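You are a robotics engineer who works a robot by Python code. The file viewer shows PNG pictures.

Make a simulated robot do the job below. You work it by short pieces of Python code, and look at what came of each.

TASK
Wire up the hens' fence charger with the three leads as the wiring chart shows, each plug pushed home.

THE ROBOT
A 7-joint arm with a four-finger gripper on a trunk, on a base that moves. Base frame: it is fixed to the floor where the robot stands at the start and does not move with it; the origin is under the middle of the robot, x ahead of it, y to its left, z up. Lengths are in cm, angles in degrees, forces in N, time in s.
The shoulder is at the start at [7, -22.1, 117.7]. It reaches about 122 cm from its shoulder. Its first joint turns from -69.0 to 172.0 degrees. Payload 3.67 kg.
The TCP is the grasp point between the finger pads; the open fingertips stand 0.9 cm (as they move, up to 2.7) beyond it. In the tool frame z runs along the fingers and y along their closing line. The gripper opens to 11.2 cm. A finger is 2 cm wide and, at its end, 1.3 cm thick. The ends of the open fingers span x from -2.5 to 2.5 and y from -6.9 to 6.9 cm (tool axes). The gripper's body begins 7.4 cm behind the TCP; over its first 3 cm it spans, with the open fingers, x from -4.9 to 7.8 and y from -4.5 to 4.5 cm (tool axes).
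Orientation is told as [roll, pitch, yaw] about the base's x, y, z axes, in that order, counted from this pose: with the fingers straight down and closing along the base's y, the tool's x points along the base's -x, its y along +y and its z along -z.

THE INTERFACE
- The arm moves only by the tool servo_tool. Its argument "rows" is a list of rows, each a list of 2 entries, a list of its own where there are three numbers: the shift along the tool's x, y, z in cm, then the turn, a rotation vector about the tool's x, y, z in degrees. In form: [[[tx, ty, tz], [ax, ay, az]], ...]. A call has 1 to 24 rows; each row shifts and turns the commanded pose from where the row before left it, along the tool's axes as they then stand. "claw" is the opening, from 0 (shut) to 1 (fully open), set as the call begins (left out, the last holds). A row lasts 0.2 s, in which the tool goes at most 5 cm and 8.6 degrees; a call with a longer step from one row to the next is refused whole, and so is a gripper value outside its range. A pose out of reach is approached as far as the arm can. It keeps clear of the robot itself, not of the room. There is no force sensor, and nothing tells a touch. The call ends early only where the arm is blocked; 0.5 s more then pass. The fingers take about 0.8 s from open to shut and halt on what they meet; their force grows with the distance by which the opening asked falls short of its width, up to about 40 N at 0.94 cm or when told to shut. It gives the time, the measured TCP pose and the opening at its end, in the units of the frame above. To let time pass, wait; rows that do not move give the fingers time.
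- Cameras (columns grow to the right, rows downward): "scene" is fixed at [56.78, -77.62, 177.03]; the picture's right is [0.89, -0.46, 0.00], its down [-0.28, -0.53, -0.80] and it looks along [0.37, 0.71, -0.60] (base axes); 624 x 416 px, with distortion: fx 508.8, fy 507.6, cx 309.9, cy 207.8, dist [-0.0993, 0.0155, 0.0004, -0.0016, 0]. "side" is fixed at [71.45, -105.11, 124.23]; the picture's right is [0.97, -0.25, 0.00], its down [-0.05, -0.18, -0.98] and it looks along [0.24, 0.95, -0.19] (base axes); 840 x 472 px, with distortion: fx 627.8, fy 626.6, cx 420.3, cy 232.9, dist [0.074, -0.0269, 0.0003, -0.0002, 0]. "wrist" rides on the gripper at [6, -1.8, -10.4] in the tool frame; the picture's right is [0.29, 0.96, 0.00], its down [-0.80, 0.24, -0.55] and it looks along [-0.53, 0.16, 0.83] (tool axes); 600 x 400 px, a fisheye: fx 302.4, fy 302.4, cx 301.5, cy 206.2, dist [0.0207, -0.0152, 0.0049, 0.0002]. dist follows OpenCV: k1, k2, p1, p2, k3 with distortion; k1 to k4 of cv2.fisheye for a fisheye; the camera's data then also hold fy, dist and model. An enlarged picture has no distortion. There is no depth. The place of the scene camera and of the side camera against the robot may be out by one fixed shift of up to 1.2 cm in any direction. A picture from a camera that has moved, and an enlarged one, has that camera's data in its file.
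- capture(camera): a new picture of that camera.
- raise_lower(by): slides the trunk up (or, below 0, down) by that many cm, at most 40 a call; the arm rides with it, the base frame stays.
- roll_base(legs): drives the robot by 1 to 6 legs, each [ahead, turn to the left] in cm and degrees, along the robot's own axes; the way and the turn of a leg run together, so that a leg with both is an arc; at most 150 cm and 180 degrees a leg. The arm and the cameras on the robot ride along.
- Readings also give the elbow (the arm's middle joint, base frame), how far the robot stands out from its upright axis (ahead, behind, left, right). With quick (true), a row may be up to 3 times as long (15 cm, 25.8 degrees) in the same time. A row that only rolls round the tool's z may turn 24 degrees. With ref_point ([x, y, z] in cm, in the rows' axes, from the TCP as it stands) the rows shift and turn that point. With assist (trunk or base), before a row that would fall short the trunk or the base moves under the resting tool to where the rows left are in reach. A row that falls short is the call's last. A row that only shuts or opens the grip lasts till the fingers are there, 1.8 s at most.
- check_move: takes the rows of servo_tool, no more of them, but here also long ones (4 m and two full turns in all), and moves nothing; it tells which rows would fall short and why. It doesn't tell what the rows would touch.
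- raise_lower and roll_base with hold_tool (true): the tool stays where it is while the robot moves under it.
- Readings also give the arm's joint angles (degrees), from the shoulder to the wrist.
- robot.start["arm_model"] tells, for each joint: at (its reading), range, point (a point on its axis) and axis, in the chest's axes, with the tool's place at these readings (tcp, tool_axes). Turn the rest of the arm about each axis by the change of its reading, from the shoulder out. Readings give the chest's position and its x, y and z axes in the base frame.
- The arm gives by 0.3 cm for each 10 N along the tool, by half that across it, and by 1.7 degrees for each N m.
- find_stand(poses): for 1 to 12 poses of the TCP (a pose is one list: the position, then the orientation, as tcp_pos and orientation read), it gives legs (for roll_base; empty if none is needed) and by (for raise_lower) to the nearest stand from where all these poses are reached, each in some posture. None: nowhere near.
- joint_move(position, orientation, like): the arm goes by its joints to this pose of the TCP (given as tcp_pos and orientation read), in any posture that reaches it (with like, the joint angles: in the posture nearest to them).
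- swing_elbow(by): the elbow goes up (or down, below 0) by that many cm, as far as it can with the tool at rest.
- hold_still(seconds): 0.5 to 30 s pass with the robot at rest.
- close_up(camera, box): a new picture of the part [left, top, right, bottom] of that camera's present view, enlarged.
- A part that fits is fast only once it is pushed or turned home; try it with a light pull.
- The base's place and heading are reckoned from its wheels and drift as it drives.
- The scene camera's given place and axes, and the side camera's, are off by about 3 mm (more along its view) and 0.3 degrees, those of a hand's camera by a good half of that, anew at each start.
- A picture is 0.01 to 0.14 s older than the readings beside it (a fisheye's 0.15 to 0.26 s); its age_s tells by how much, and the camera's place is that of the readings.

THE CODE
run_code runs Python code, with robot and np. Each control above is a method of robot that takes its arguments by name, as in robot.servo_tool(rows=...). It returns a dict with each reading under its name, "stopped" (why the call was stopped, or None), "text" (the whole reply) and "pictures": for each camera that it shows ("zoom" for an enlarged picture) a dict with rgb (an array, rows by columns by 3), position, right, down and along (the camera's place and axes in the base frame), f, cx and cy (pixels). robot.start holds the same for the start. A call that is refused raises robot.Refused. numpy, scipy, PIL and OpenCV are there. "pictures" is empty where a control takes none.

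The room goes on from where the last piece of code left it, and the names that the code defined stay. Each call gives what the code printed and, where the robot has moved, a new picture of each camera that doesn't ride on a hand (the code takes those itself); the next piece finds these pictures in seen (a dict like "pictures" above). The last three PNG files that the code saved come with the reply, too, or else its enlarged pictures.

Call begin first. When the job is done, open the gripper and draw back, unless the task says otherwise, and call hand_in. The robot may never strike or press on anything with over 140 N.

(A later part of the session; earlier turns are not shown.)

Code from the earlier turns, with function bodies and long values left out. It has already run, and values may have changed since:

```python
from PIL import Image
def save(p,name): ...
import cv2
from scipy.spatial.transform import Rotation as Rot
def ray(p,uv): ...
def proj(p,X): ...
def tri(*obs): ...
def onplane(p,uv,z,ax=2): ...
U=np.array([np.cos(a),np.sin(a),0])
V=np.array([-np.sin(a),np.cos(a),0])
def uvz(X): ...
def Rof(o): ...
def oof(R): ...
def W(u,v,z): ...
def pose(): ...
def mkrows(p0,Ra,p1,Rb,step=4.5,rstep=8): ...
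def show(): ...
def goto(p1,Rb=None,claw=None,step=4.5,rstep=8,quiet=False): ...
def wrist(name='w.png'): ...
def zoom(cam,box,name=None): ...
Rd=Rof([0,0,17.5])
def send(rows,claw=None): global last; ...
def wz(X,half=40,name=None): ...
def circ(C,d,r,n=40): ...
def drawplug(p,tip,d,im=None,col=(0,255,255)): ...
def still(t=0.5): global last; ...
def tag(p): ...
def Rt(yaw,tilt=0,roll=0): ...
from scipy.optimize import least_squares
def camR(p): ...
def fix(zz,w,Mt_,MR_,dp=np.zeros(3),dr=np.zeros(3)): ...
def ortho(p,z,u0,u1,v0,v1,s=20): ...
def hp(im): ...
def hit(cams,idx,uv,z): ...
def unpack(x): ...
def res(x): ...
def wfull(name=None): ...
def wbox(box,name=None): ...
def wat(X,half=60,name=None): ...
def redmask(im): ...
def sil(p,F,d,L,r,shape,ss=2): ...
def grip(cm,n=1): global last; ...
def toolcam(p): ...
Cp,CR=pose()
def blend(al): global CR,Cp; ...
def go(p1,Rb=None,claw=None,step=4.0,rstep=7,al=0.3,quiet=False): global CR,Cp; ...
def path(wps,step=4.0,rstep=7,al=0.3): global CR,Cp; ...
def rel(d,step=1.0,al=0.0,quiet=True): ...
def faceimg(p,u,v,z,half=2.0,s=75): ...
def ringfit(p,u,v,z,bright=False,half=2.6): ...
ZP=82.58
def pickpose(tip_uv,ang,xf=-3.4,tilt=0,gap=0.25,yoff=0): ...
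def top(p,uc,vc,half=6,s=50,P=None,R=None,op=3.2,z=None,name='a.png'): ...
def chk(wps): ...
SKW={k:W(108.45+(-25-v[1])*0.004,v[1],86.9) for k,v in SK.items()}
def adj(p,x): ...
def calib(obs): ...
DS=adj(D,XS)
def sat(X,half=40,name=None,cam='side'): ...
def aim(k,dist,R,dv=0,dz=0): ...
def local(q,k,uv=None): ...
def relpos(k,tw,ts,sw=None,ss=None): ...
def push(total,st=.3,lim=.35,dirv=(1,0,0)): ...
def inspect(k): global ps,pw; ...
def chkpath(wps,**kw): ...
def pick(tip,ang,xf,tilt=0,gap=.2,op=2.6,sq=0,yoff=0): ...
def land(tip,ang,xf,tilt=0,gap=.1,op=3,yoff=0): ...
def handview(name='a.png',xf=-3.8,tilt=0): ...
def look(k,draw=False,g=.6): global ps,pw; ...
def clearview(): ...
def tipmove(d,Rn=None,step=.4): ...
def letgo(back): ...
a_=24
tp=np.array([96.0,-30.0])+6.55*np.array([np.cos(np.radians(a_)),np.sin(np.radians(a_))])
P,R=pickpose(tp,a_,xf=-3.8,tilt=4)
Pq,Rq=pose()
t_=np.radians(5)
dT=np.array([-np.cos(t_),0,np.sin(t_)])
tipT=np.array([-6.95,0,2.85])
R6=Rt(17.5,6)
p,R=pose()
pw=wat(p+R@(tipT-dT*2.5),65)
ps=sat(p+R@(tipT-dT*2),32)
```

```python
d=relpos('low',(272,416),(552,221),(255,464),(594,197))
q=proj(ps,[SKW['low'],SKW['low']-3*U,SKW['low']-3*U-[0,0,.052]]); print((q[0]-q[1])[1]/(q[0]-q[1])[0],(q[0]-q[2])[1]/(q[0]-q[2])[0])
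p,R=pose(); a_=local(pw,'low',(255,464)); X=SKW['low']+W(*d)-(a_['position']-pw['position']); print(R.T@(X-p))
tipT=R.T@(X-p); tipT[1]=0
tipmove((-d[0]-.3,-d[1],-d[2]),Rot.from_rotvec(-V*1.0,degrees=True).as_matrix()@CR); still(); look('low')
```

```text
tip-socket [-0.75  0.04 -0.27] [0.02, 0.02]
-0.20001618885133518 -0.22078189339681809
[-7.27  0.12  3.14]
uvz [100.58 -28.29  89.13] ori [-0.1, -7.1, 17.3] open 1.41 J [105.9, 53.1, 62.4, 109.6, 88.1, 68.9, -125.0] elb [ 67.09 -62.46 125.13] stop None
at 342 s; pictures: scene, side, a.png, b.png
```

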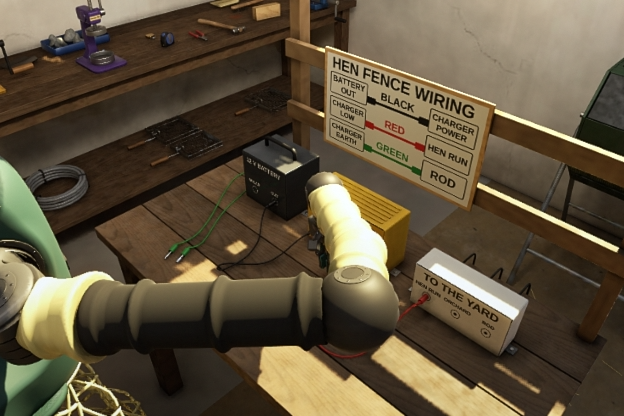

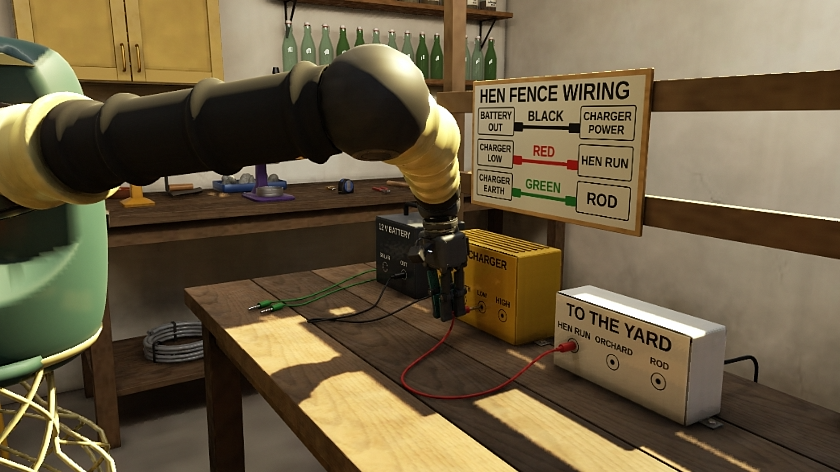

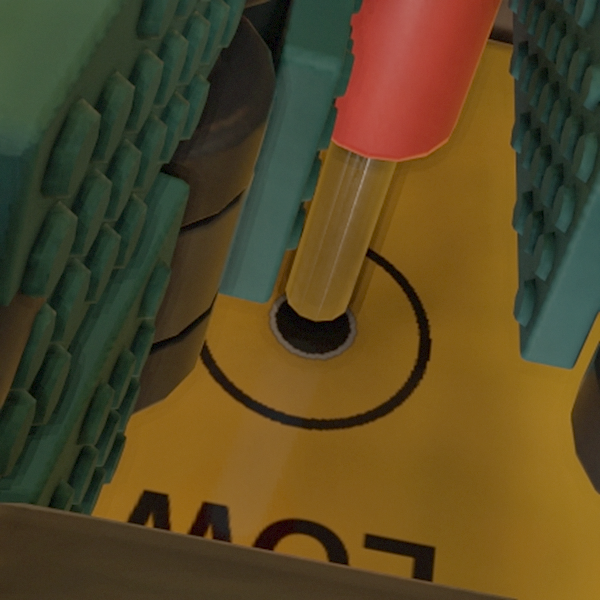

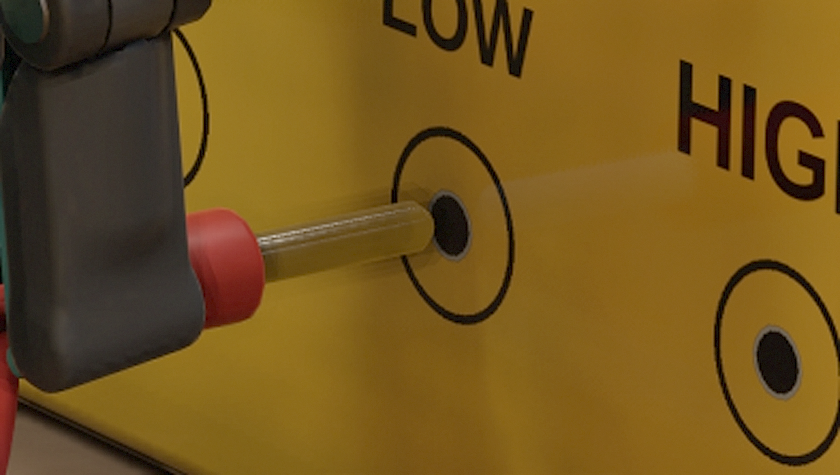

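```python
d=relpos('low',(316,306),(430,226),(313,325),(450,225))
rel((0,-d[1],-d[2]))
push(3.0,st=.3,lim=.65); push(1.2,st=.2,lim=.45); still(); show(); look('low'); clearview()
```

```text
tip-socket [-0.34 -0.04  0.05] [0.01, 0.01]
[100.85 -28.17  89.08] lag [0.13 0.05 0.09] [-0.1, -7.0, 17.3] 1.41
[101.15 -28.17  89.08] lag [ 0.06  0.15 -0.06] [-0.2, -7.0, 17.2] 1.41
[101.45 -28.17  89.08] lag [-0.01  0.16  0.1 ] [-0.1, -7.0, 17.2] 1.41
[101.75 -28.17  89.08] lag [0.08 0.11 0.05] [0.0, -7.1, 17.3] 1.41
[102.05 -28.17  89.08] lag [0.08 0.05 0.07] [0.0, -7.0, 17.3] 1.41
[102.35 -28.17  89.08] lag [ 0.03  0.11 -0.04] [-0.2, -6.8, 17.3] 1.41
[102.65 -28.17  89.08] lag [-0.03  0.07 -0.06] [-0.1, -7.0, 17.2] 1.41
[102.95 -28.17  89.08] lag [0.17 0.02 0.  ] [-0.2, -6.9, 17.2] 1.41
[103.25 -28.17  89.08] lag [ 0.42  0.04 -0.06] [-0.1, -6.6, 17.2] 1.41
[103.55 -28.17  89.08] lag [0.21 0.09 0.05] [-0.1, -6.7, 17.3] 1.41
[103.75 -28.17  89.08] lag [ 0.08 -0.06  0.  ] [-0.1, -6.7, 17.3] 1.41
[103.95 -28.17  89.08] lag [ 0.05 -0.07 -0.13] [0.0, -6.8, 17.3] 1.41
[104.15 -28.17  89.08] lag [-0.01  0.02 -0.03] [0.0, -6.7, 17.4] 1.41
[104.35 -28.17  89.08] lag [ 0.06 -0.08  0.08] [0.0, -6.5, 17.5] 1.41
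[104.55 -28.17  89.08] lag [ 0.26 -0.09  0.08] [-0.1, -6.5, 17.5] 1.41
[104.75 -28.17  89.08] lag [ 0.45 -0.1   0.08] [-0.1, -6.2, 17.4] 1.41
uvz [104.12 -28.02  88.95] ori [-0.1, -6.1, 17.4] open 1.41 J [103.7, 50.2, 64.0, 103.6, 90.1, 69.4, -128.5] elb [ 69.2  -60.74 124.86] stop None
at 351 s; pictures: scene, side, a.png, b.png, c.png
```

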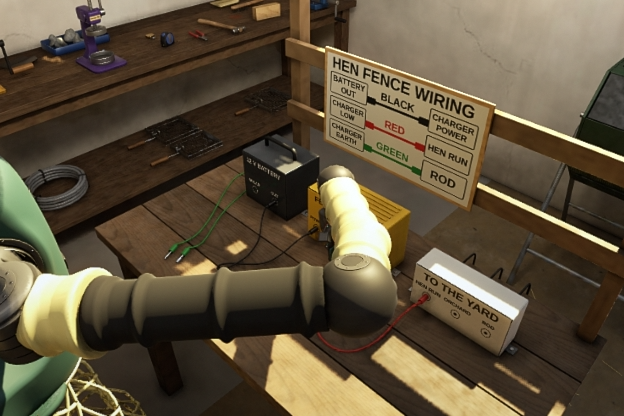

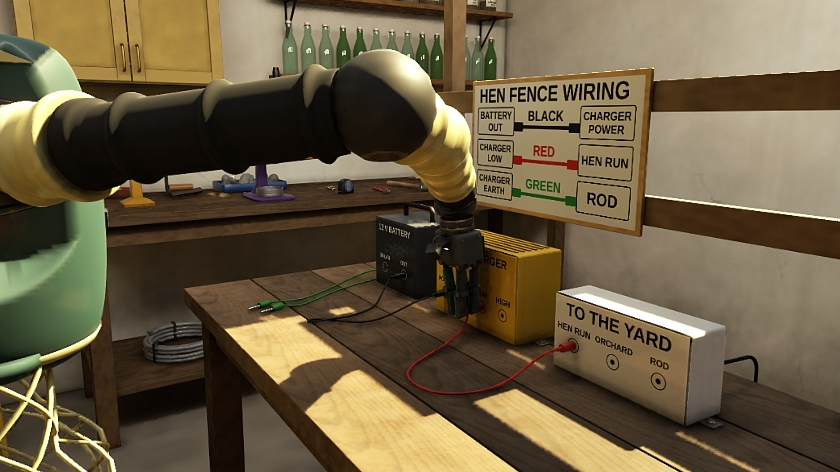

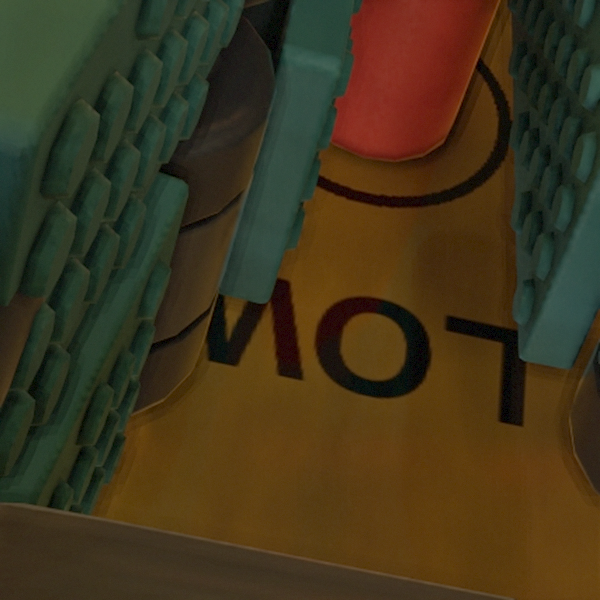

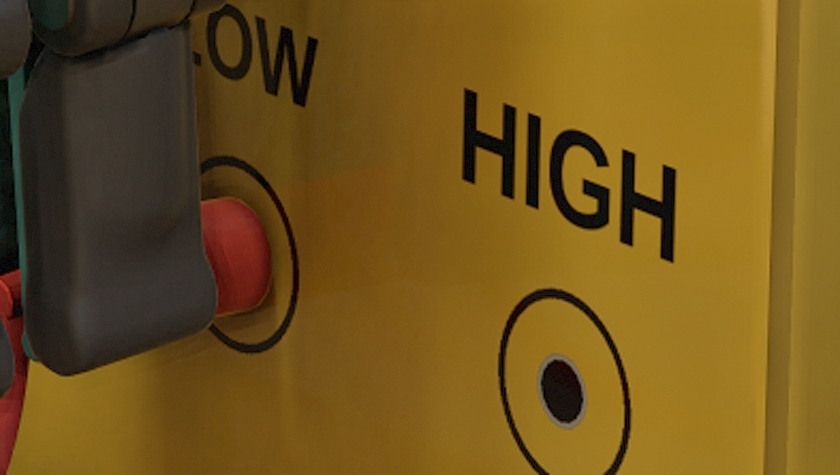

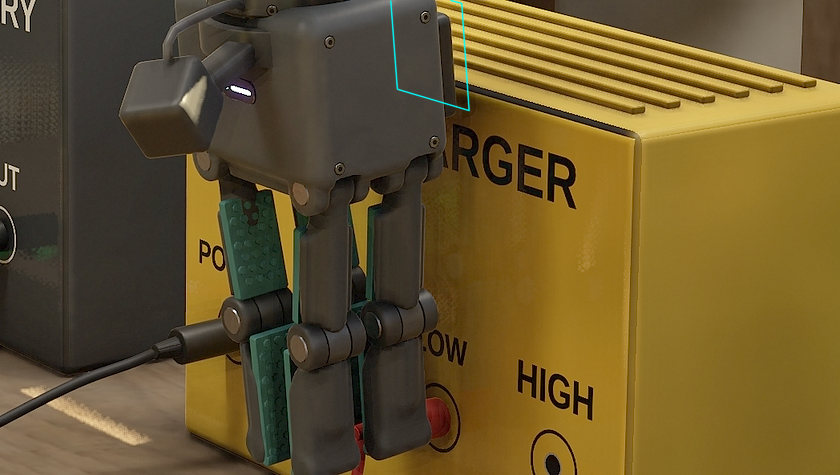

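```python
letgo(.6)
inspect('low')
chkpath([(W(92,-10,100),Rt(-30)),(W(82,8,96),Rt(-110)),(W(80.5,9.5,90),Rt(-138))]); grip(9); still()
p=wbox([170,40,420,290]); top(p,79,8.5,name='c.png');
```

```text
uvz [104.11 -28.01  88.92] ori [-0.1, -6.5, 17.3] open 1.41 J [103.9, 50.5, 63.9, 104.0, 89.7, 69.1, -128.1] elb [ 69.1  -60.71 124.52] stop None
uvz [ 99.13 -28.19  95.09] ori [0.1, -7.0, 17.4] open 7.95 J [109.0, 55.0, 65.2, 111.9, 91.0, 73.6, -125.3] elb [ 65.55 -63.37 126.93] stop None
every row is in reach
uvz [80.54  9.47 90.08] ori [-0.1, 0.1, -138.1] open 7.95 J [112.2, 14.1, 61.6, 120.4, 98.9, 60.2, 73.3] elb [ 82.62 -32.88 135.32] stop None
at 363 s; pictures: scene, side, a.png, b.png, c.png
```

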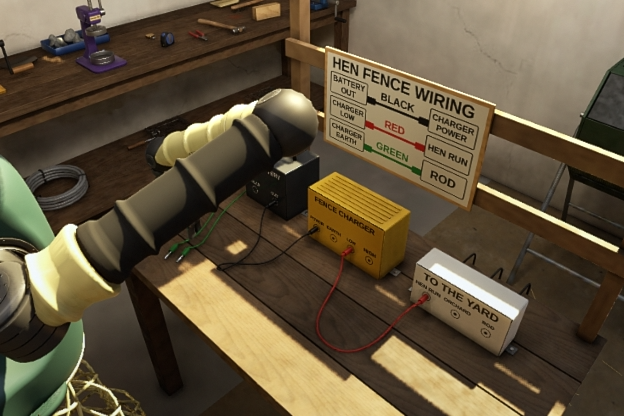

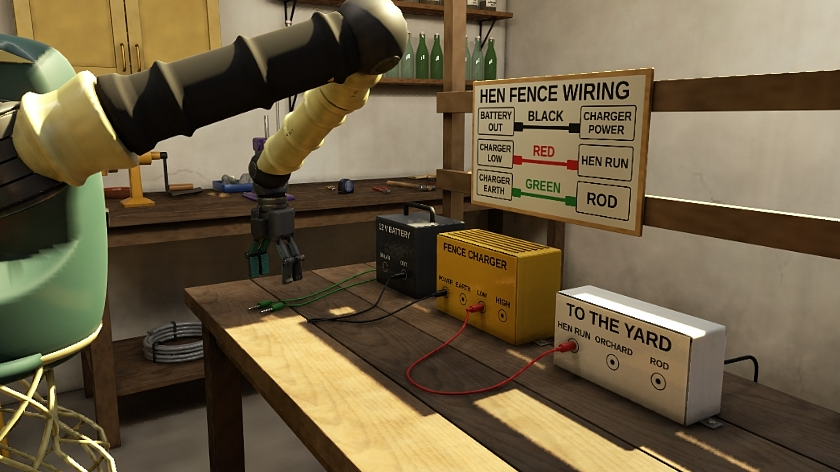

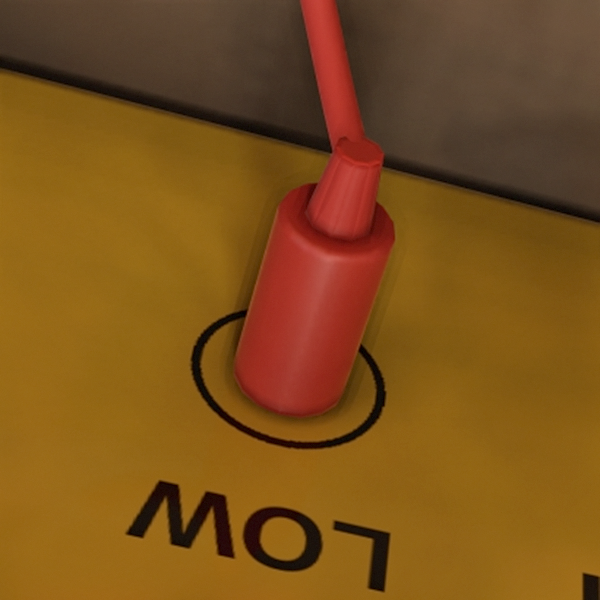

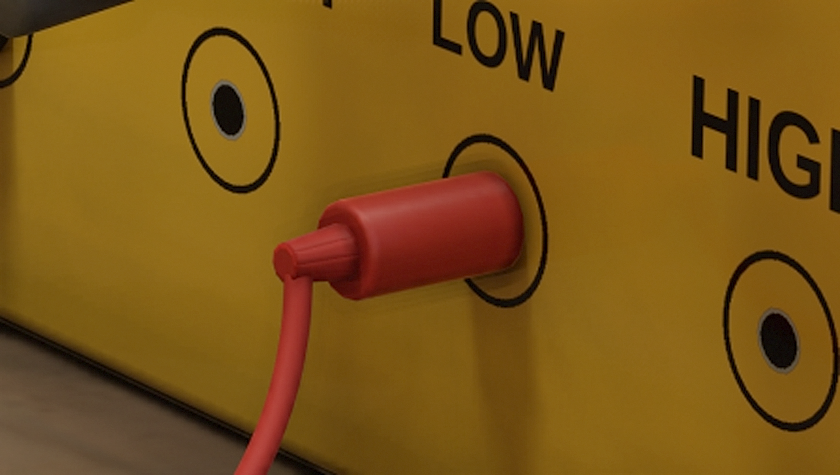

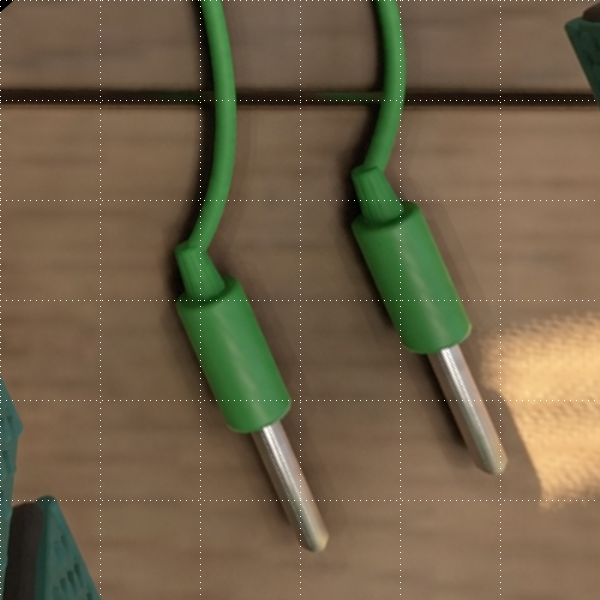

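```python
P,R=pickpose((75.58,4.56),-156.5,xf=-3.4,gap=.25,yoff=.45)
top(p,80,7,P=P,R=R,op=2.9)
tipT=np.array([-6.5,0,2.35])
wps=[(W(80,5,105),Rt(-110)),(W(78,-8,116),Rt(-70,12)),(W(78,-40,114),Rt(-30,12)),(W(85,-62,102),Rt(0,5)),(W(96,-68,91),Rd),(aim('rod',1,Rd),Rd),(aim('rod',-4,Rd),Rd)]
chk(wps)
```

```text
would fall short: row 7 (row 7: joint 7 at its end (1 is at the shoulder); short by 2.7 cm and 0.0 degrees; another posture of the arm reaches the last pose; with assist the robot looks for a place from which the rows are in reach)
at 363 s; pictures: scene, side, a.png
```

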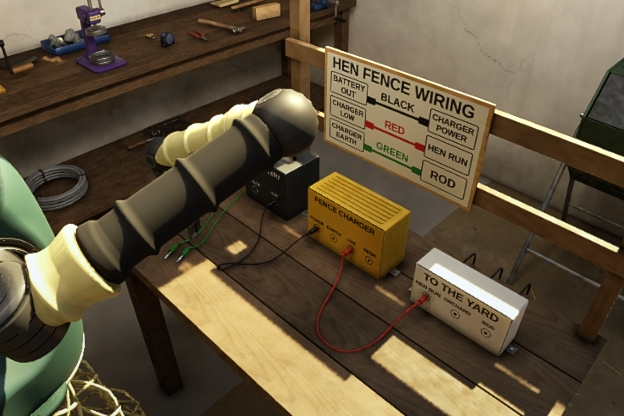

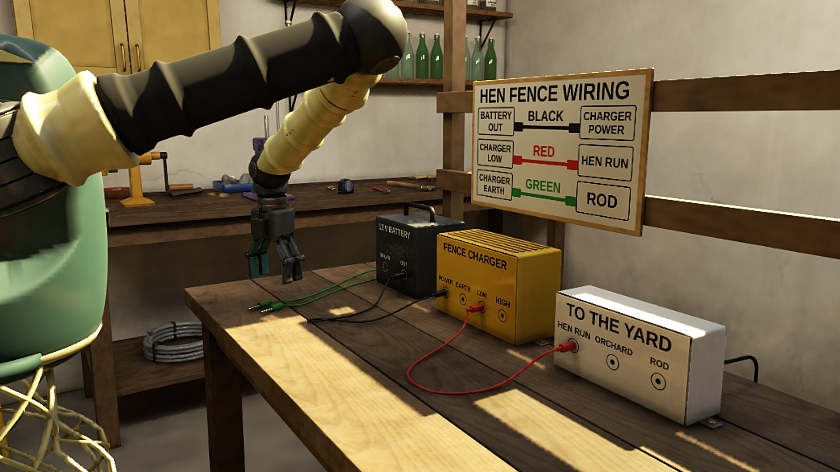

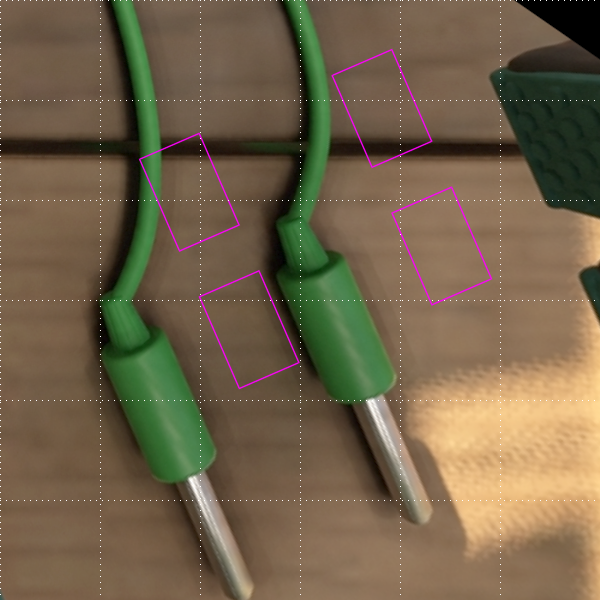

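```python
land((75.58,4.56),-156.5,-3.35,gap=.3,op=2.8,yoff=.45)
rel((0,0,-.08)); grip(0,2); still(); show(); handview('a.png')
rel((0,0,5),step=1.2)
chkpath([(W(80,6,105),Rt(-120)),(W(77,-4,118),Rt(-85,12)),(W(76,-22,120),Rt(-60,18))],step=2.2)
still(); zoom('side',[220,160,520,400],'b.png');
```

```text
uvz [81.76  6.71 86.95] ori [-0.1, 0.0, -138.9] open 2.84 J [110.7, 16.3, 58.5, 120.6, 95.8, 58.5, 72.8] elb [ 82.81 -34.81 133.65] stop None
uvz [81.45  6.79 85.05] ori [-0.1, 0.1, -138.9] open 2.84 J [109.1, 15.7, 57.7, 120.3, 93.6, 57.9, 73.9] elb [ 83.25 -34.27 132.47] stop None
uvz [81.49  7.25 84.99] ori [-0.1, 0.1, -138.9] open 2.84 J [109.1, 15.2, 57.9, 120.2, 93.7, 57.9, 74.4] elb [ 83.46 -33.77 132.44] stop None
uvz [81.41  7.19 85.01] ori [0.2, 0.1, -139.0] open 1.39 J [109.1, 15.0, 57.7, 120.2, 93.5, 58.0, 74.5] elb [ 83.38 -33.55 132.67] stop None
every row is in reach
uvz [ 75.83 -21.78 120.08] ori [0.0, -18.3, -60.4] open 1.39 J [137.3, 50.6, 71.6, 133.0, 116.0, 101.5, -27.3] elb [ 59.21 -60.81 142.99] stop None
at 376 s; pictures: scene, side, a.png, b.png
```

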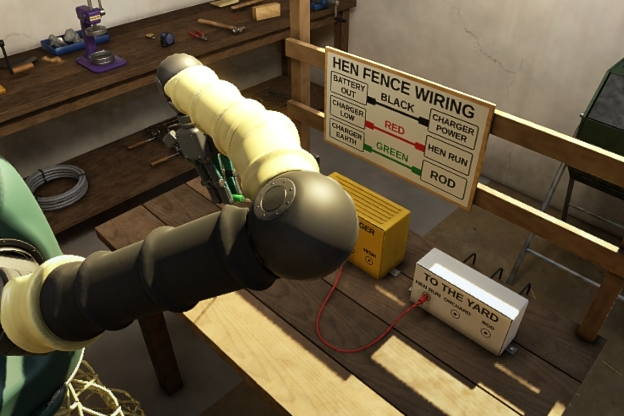

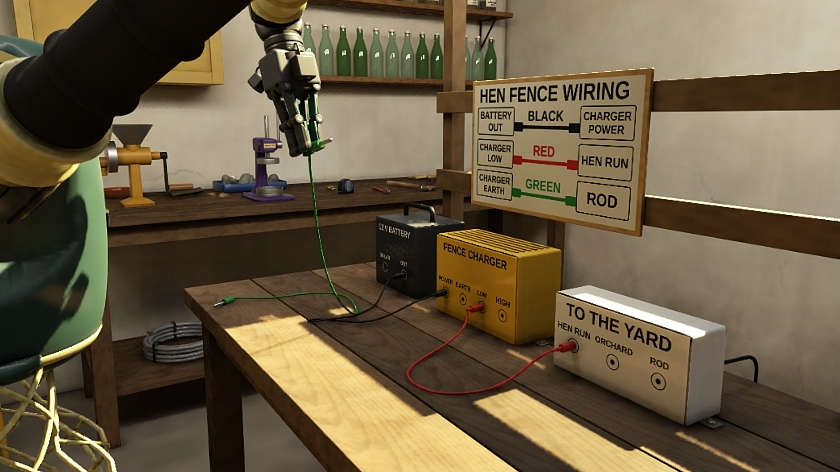

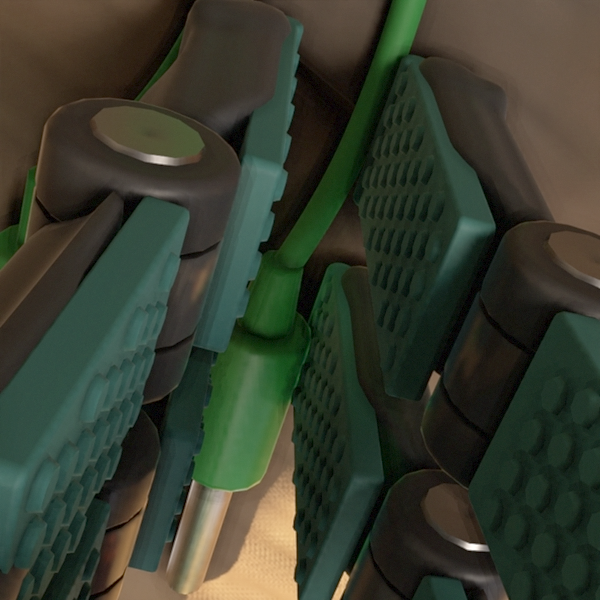

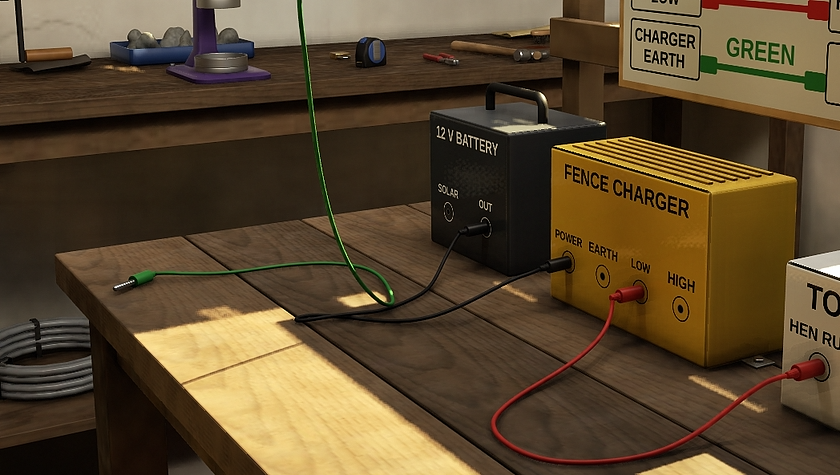

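```python
print(uvz(onplane(DS,(215,305),ZP)),uvz(onplane(DS,(234,299),ZP)))
chkpath([(W(86,-32,121),Rt(-45,18)),(W(94,-48,116),Rt(-25,14))],step=1.8)
still(); zoom('side',[180,200,520,430],'b.png');
```

```text
[68.75 14.93 82.58] [73.46 17.24 82.58]
every row is in reach
uvz [ 93.95 -47.98 116.08] ori [0.1, -13.9, -25.0] open 1.37 J [132.2, 70.4, 62.8, 111.1, 93.3, 94.8, -101.2] elb [ 50.63 -70.65 130.45] stop None
at 382 s; pictures: scene, side, b.png
```

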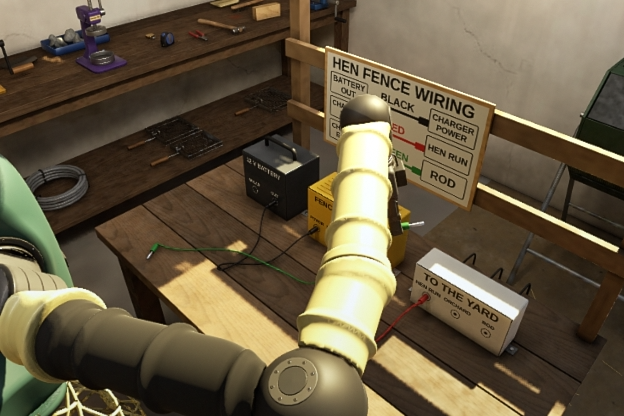

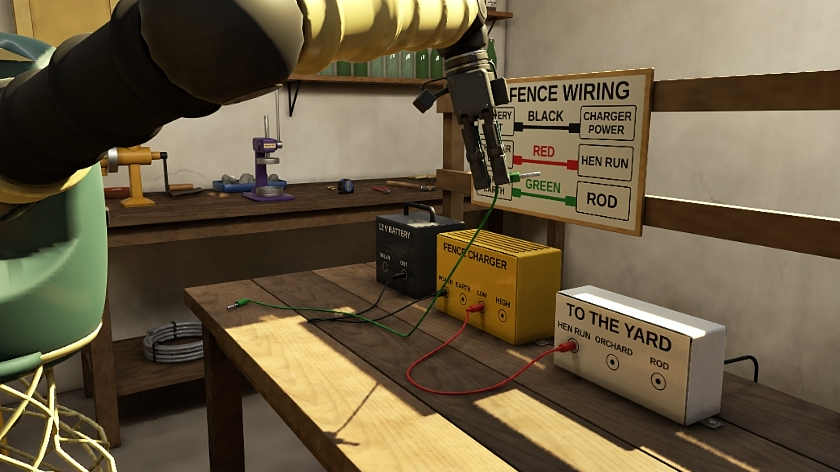

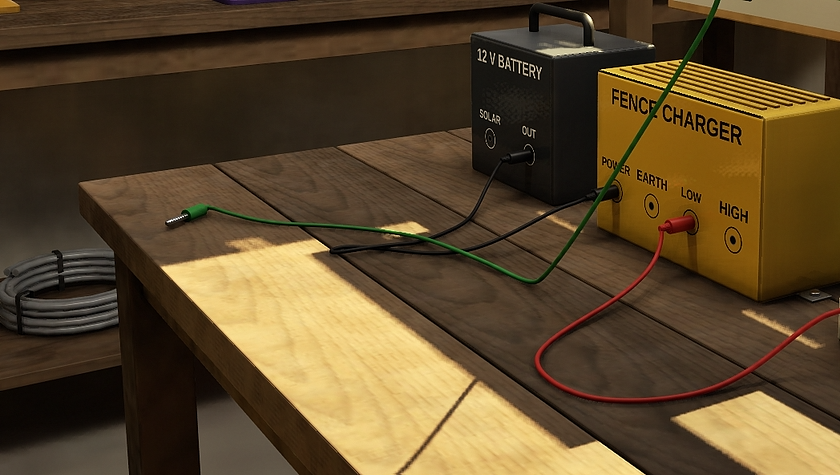

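```python
chkpath([(W(93,-61,102),Rt(-5,6)),(W(95,-68,92),Rt(10))],step=1.8)
last=robot.swing_elbow(by=-9); show()
tipT=np.array([-6.6,0,2.4]); dT=np.array([-1.,0,0])
ok=chk([(aim('rod',3,Rd),Rd),(aim('rod',-1,Rd),Rd),(aim('rod',-4.5,Rd),Rd)])
```

```text
every row is in reach
uvz [ 94.86 -68.01  92.15] ori [0.0, -0.1, 9.9] open 1.37 J [116.9, 77.4, 54.0, 91.1, 95.3, 80.2, -161.7] elb [ 47.47 -72.71 122.31] stop None
uvz [ 94.85 -67.8   92.13] ori [0.0, 0.0, 9.9] open 1.37 J [102.9, 79.2, 74.0, 91.0, 92.3, 86.6, -161.8] elb [ 47.03 -72.65 116.78] stop None
would fall short: row 3 (row 3: joint 7 at its end (1 is at the shoulder); short by 1.3 cm and 1.0 degrees; another posture of the arm reaches the last pose; with assist the robot looks for a place from which the rows are in reach)
at 390 s; pictures: scene, side
```

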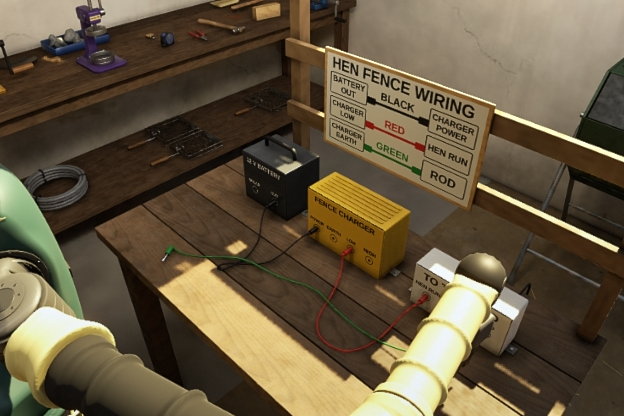

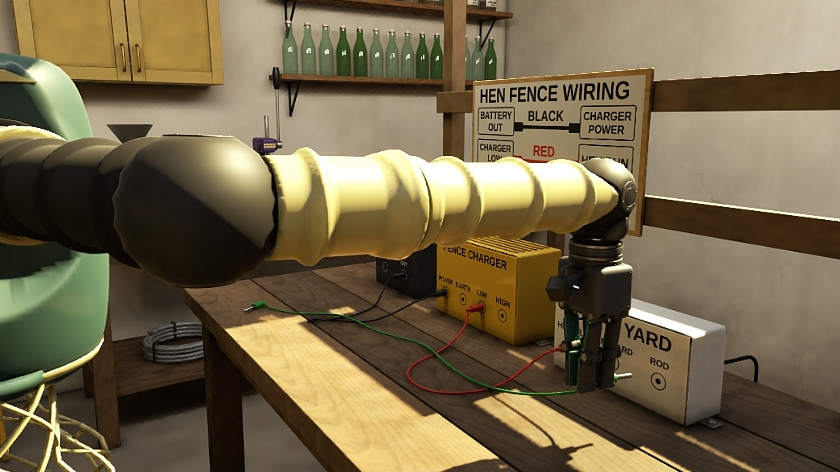

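```python
for ro in (-10,-18):
    Rr=Rt(17.5,0,ro); ok=chk([(aim('rod',3,Rr),Rr),(aim('rod',-1,Rr),Rr),(aim('rod',-5,Rr),Rr)])
if ok:
    go(aim('rod',3.5,Rr),Rr,step=1.5); go(aim('rod',1.3,Rr),Rr,step=.7); still()
    p,R=pose(); pw=wat(p+R@(tipT-dT*2.0),65); ps=sat(p+R@(tipT-dT*1.5),40)
    for q,n in ((pw,'a.png'),(ps,'b.png')): Image.fromarray((255*(q['rgb']/255.)**.75).astype(np.uint8)).save(n)
```

```text
every row is in reach
every row is in reach
uvz [ 98.41 -67.29  89.08] ori [-17.9, -0.2, 17.4] open 1.37 J [104.1, 73.0, 66.7, 92.9, 76.5, 85.7, -159.6] elb [ 51.91 -71.4  118.34] stop None
uvz [100.68 -67.2   89.28] ori [-17.9, -0.2, 17.4] open 1.37 J [103.1, 70.3, 66.3, 89.4, 77.3, 84.3, -160.2] elb [ 54.47 -70.52 119.39] stop None
at 393 s; pictures: scene, side, a.png, b.png
```

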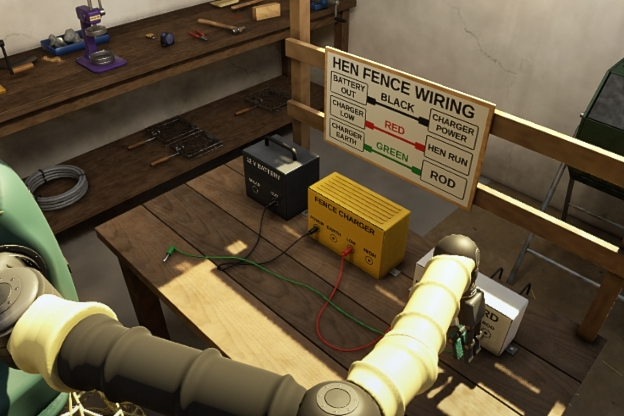

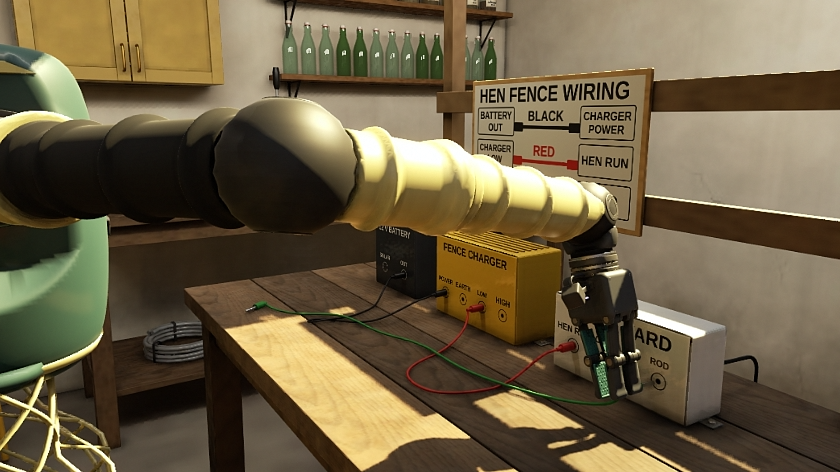

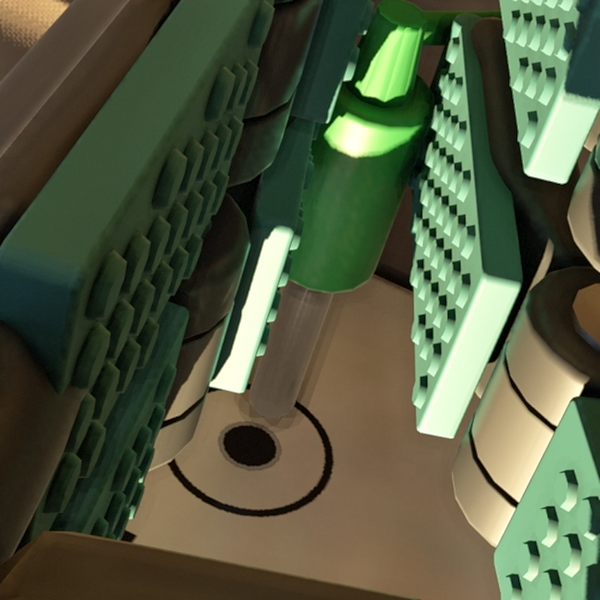

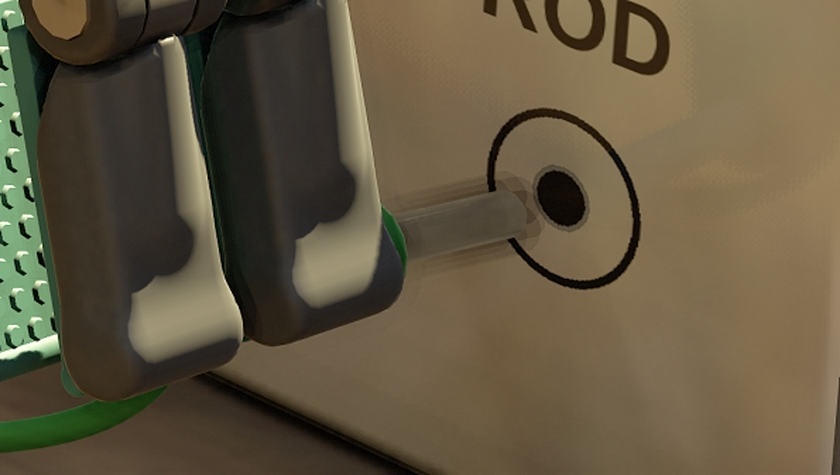

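```python
d=relpos('rod',(270,408),(522,213),(249,445),(561,198))
q=proj(ps,[SKW['rod'],SKW['rod']-3*U,SKW['rod']-3*U-[0,0,.052]]); print((q[0]-q[1])[1]/(q[0]-q[1])[0],(q[0]-q[2])[1]/(q[0]-q[2])[0])
p,R=pose(); a_=local(pw,'rod',(249,445)); b_=local(ps,'rod',(561,198)); X=SKW['rod']+W(*d)
print('tipT',R.T@(X-(a_['position']-pw['position'])-p))
def pinfit(tip,a_,wpt,b_,spts):
    def rs(x):
        dd=W(1,x[0],x[1]); dd/=np.linalg.norm(dd); e=[]
        for cam,uv in [(a_,wpt)]+[(b_,s) for s in spts]:
            o,v=ray(cam,uv); n=np.cross(v,dd); e.append((tip-o)@n/np.linalg.norm(n))
        return e
    s=least_squares(rs,[0,0]); return np.degrees(np.arctan(s.x))
print('yaw,pitch',pinfit(X,a_,(394,14),b_,[(405,240)]))
Image.fromarray(cv2.resize((255*(ps['rgb'][150:300,370:570]/255.)**.8).astype(np.uint8),None,fx=4,fy=4,interpolation=cv2.INTER_CUBIC)).save('a.png')
```

```text
tip-socket [-0.69  0.09 -0.1 ] [0.02, 0.02]
-0.3352531677610919 -0.3594392652510469
tipT [-7.15  0.03  2.73]
yaw,pitch [-0.76 -4.14]
at 393 s; pictures: a.png
```

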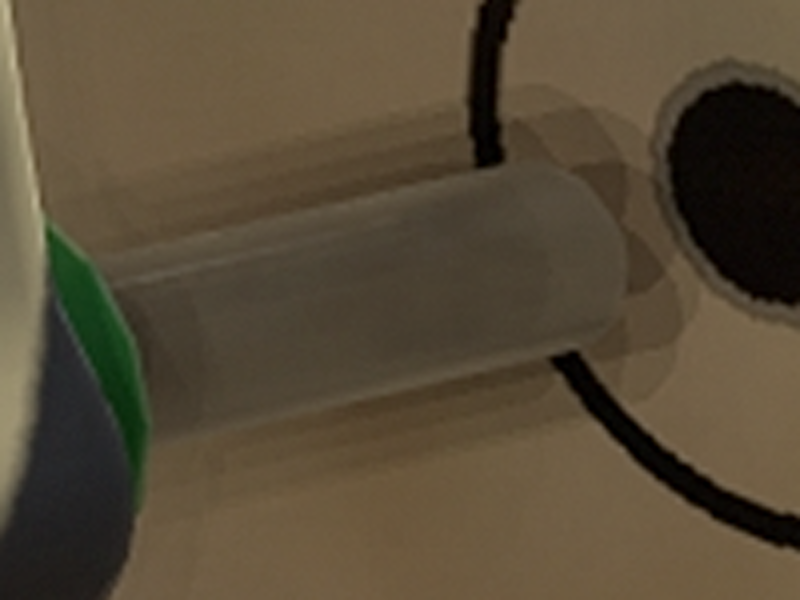

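```python
tipT=np.array([-7.05,0,2.7]); t_=np.radians(4.2); dT=np.array([-np.cos(t_),0,np.sin(t_)])
tipmove((-d[0]-.35,-d[1],-d[2]),CR@Rot.from_rotvec([0,-4.2,0],degrees=True).as_matrix()); still(); look('rod',g=.8)
```

```text
uvz [100.89 -67.57  88.81] ori [-18.1, -3.8, 18.9] open 1.37 J [103.0, 71.8, 66.2, 91.1, 75.1, 80.6, -160.1] elb [ 53.17 -71.25 119.14] stop None
at 395 s; pictures: scene, side, a.png, b.png
```

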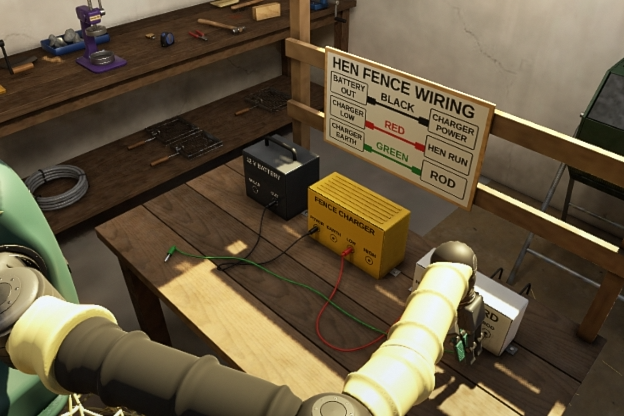

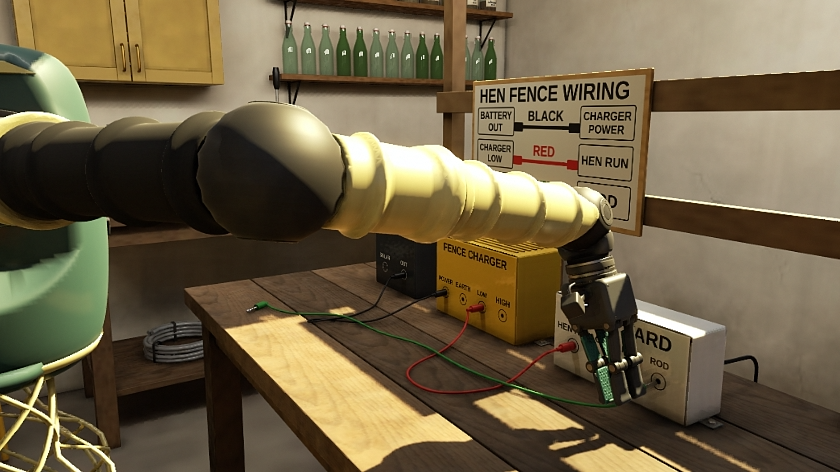

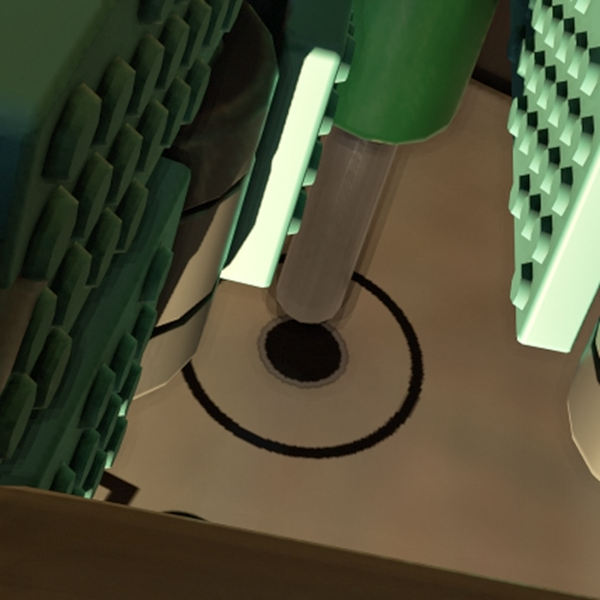

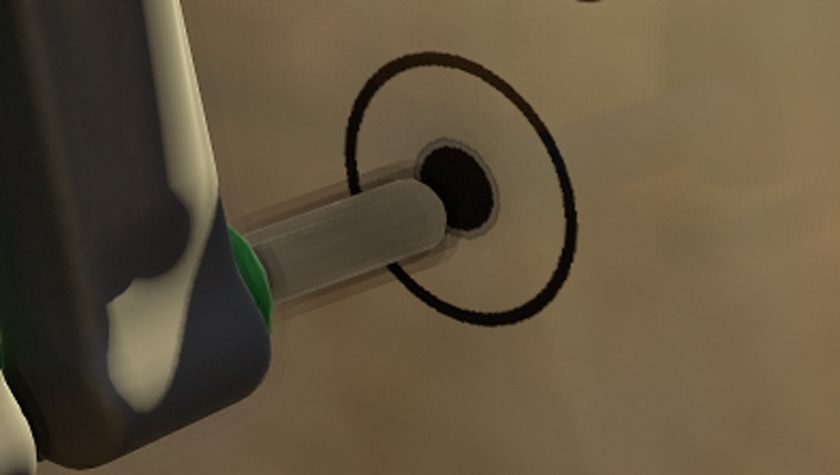

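```python
d=relpos('rod',(308,305),(429,211),(303,350),(457,188))
rel((-d[0]-.2,-d[1],-d[2]),step=.3); still(); look('rod',g=.8)
```

```text
tip-socket [-0.53 -0.11 -0.06] [0.01, 0.01]
at 396 s; pictures: scene, side, a.png, b.png
```

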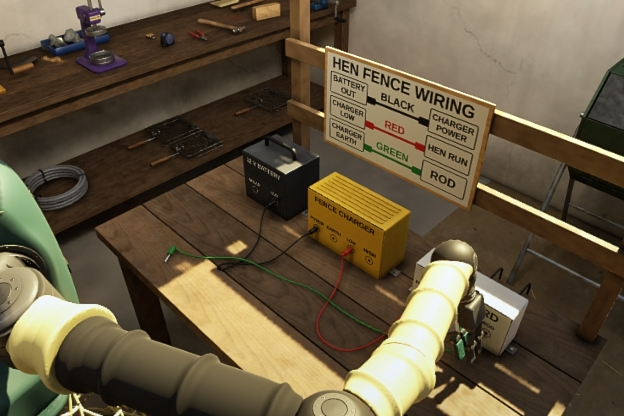

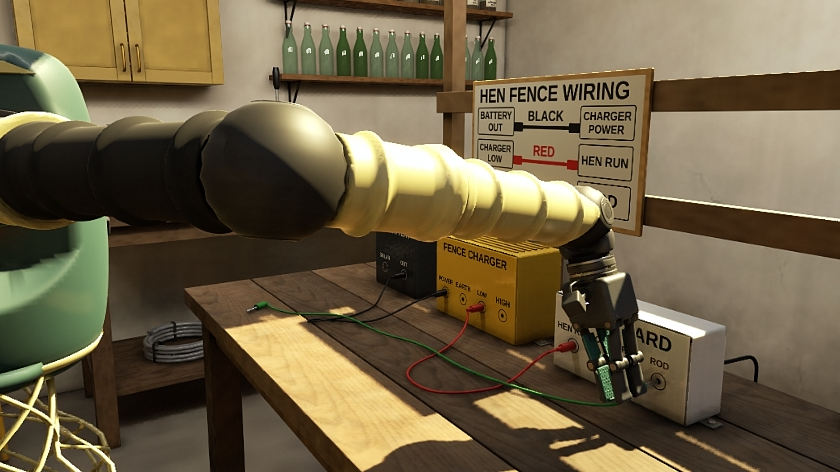

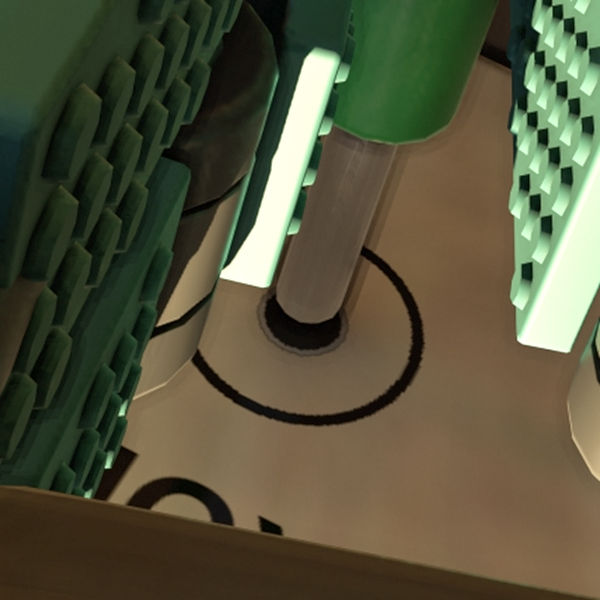

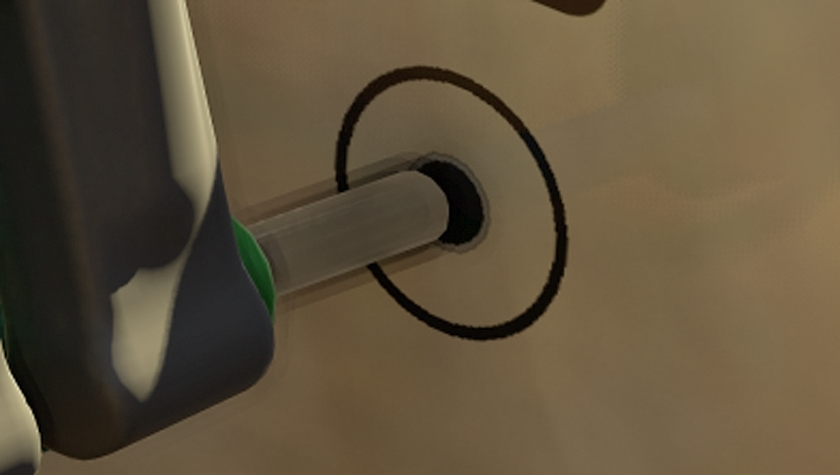

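```python
d=relpos('rod',(308,305),(432,202),(304,317),(447,202))
rel((0,-d[1],-d[2]))
push(3.0,st=.3,lim=.65); push(1.2,st=.2,lim=.45); still(); show(); look('rod',g=.7)
```

```text
tip-socket [-0.21  0.    0.04] [0.01, 0.01]
[101.5  -67.39  88.83] lag [-0.11  0.01 -0.08] [-18.1, -3.8, 18.9] 1.37
[101.8  -67.39  88.83] lag [-0.08 -0.06  0.01] [-18.1, -3.7, 19.0] 1.37
[102.1  -67.39  88.83] lag [-0.01 -0.01  0.02] [-18.1, -3.7, 19.0] 1.37
[102.4  -67.39  88.83] lag [ 0.03 -0.03 -0.07] [-18.2, -3.6, 18.9] 1.37
[102.7  -67.39  88.83] lag [ 0.07 -0.03 -0.05] [-18.1, -3.5, 18.9] 1.37
[103.   -67.39  88.83] lag [ 0.04 -0.05  0.02] [-18.2, -3.6, 18.9] 1.37
[103.3  -67.39  88.83] lag [ 0.04 -0.12  0.07] [-18.1, -3.6, 18.8] 1.37
[103.6  -67.39  88.83] lag [ 0.37 -0.15  0.  ] [-18.1, -3.5, 18.8] 1.37
[103.9  -67.39  88.83] lag [ 0.18 -0.05 -0.03] [-18.0, -3.3, 19.2] 1.37
[104.2  -67.39  88.83] lag [ 0.3  -0.02 -0.06] [-18.0, -3.5, 18.8] 1.37
[104.4  -67.39  88.83] lag [ 0.03 -0.04  0.07] [-18.1, -3.3, 19.0] 1.37
[104.6  -67.39  88.83] lag [-0.22 -0.    0.09] [-18.1, -3.3, 19.0] 1.37
[104.8  -67.39  88.83] lag [ 0.07 -0.08  0.  ] [-18.1, -3.3, 18.7] 1.37
[105.   -67.39  88.83] lag [ 0.26 -0.07 -0.02] [-18.0, -3.1, 18.8] 1.37
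[105.2  -67.39  88.83] lag [ 0.45 -0.07 -0.03] [-17.9, -2.9, 18.8] 1.37
uvz [104.43 -67.36  88.93] ori [-17.9, -2.8, 18.7] open 1.37 J [102.3, 67.1, 65.8, 84.7, 77.6, 80.0, -162.1] elb [ 57.2  -69.36 119.86] stop None
at 404 s; pictures: scene, side, a.png, b.png
```

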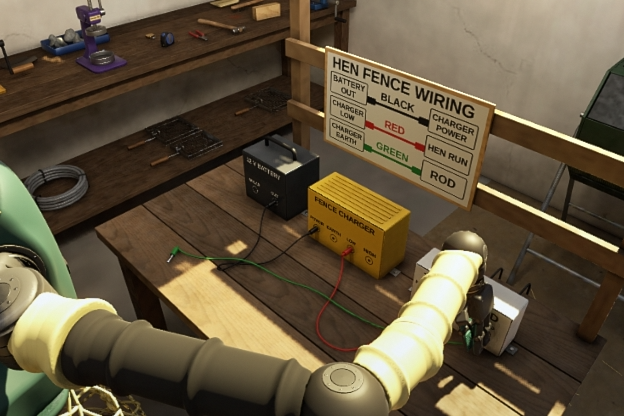

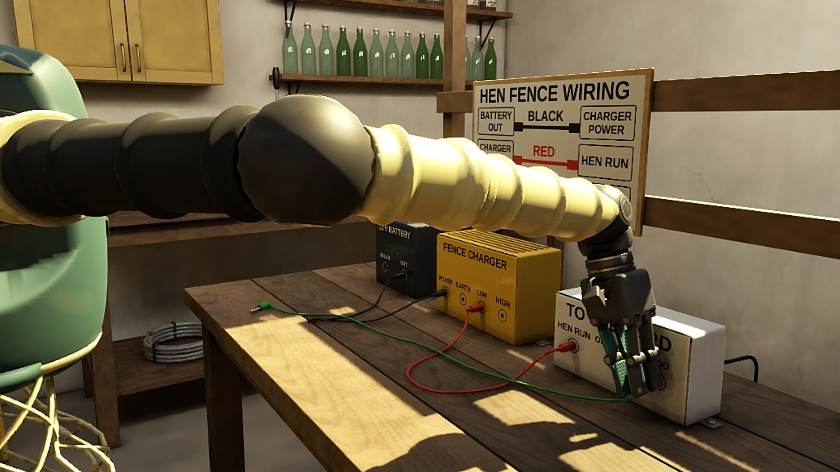

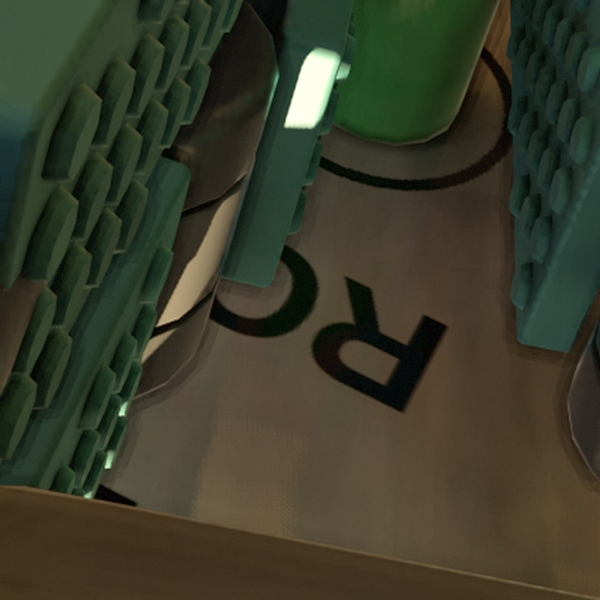

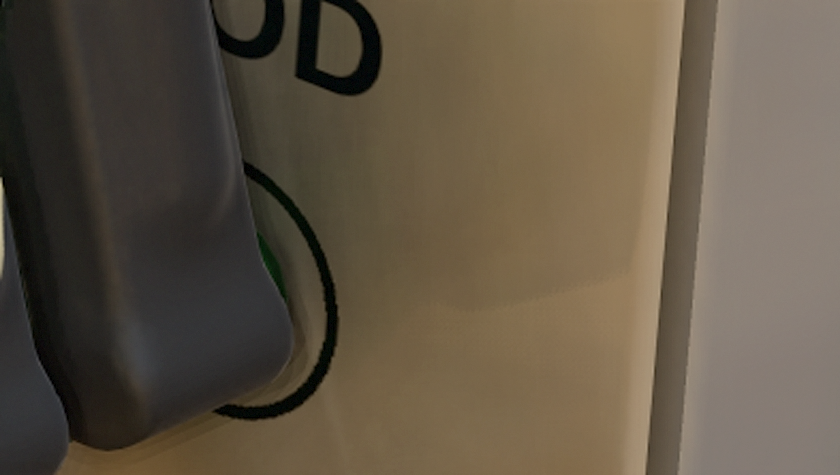

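```python
def letgo(back):
    rel((-back,0,0),step=.3); still(); show(); grip(3.0); still()
    go(Cp-CR[:,2]*4.5,CR,step=1,al=0); rel((-4.5,0,1.5),step=2); grip(8); still(); show()
letgo(.68)
inspect('rod')
chkpath([(W(90,-50,103),Rt(0)),(W(84,-10,100),Rt(-80)),(W(78,7,90),Rt(-138))]); grip(9); still()
p=wbox([170,40,420,290]); top(p,77,6,name='c.png');
```

```text
uvz [104.41 -67.33  88.86] ori [-18.2, -3.5, 18.6] open 1.37 J [102.5, 67.5, 65.7, 85.5, 77.0, 79.7, -161.2] elb [ 56.89 -69.35 119.82] stop None
uvz [104.13 -66.02  93.12] ori [-18.1, -4.3, 18.7] open 2.96 J [104.9, 68.1, 66.7, 87.9, 77.1, 82.4, -160.3] elb [ 56.1  -69.52 121.63] stop None
uvz [ 99.74 -65.85  94.74] ori [-18.1, -4.3, 18.7] open 8.02 J [107.8, 73.1, 66.2, 94.7, 76.0, 85.1, -159.1] elb [ 51.74 -71.38 121.49] stop None
every row is in reach
uvz [78.13  7.01 90.06] ori [0.2, -0.3, -138.1] open 8.02 J [104.9, 20.0, 69.5, 124.9, 93.3, 70.0, 76.6] elb [ 82.9  -37.73 128.94] stop None
at 418 s; pictures: scene, side, a.png, b.png, c.png
```

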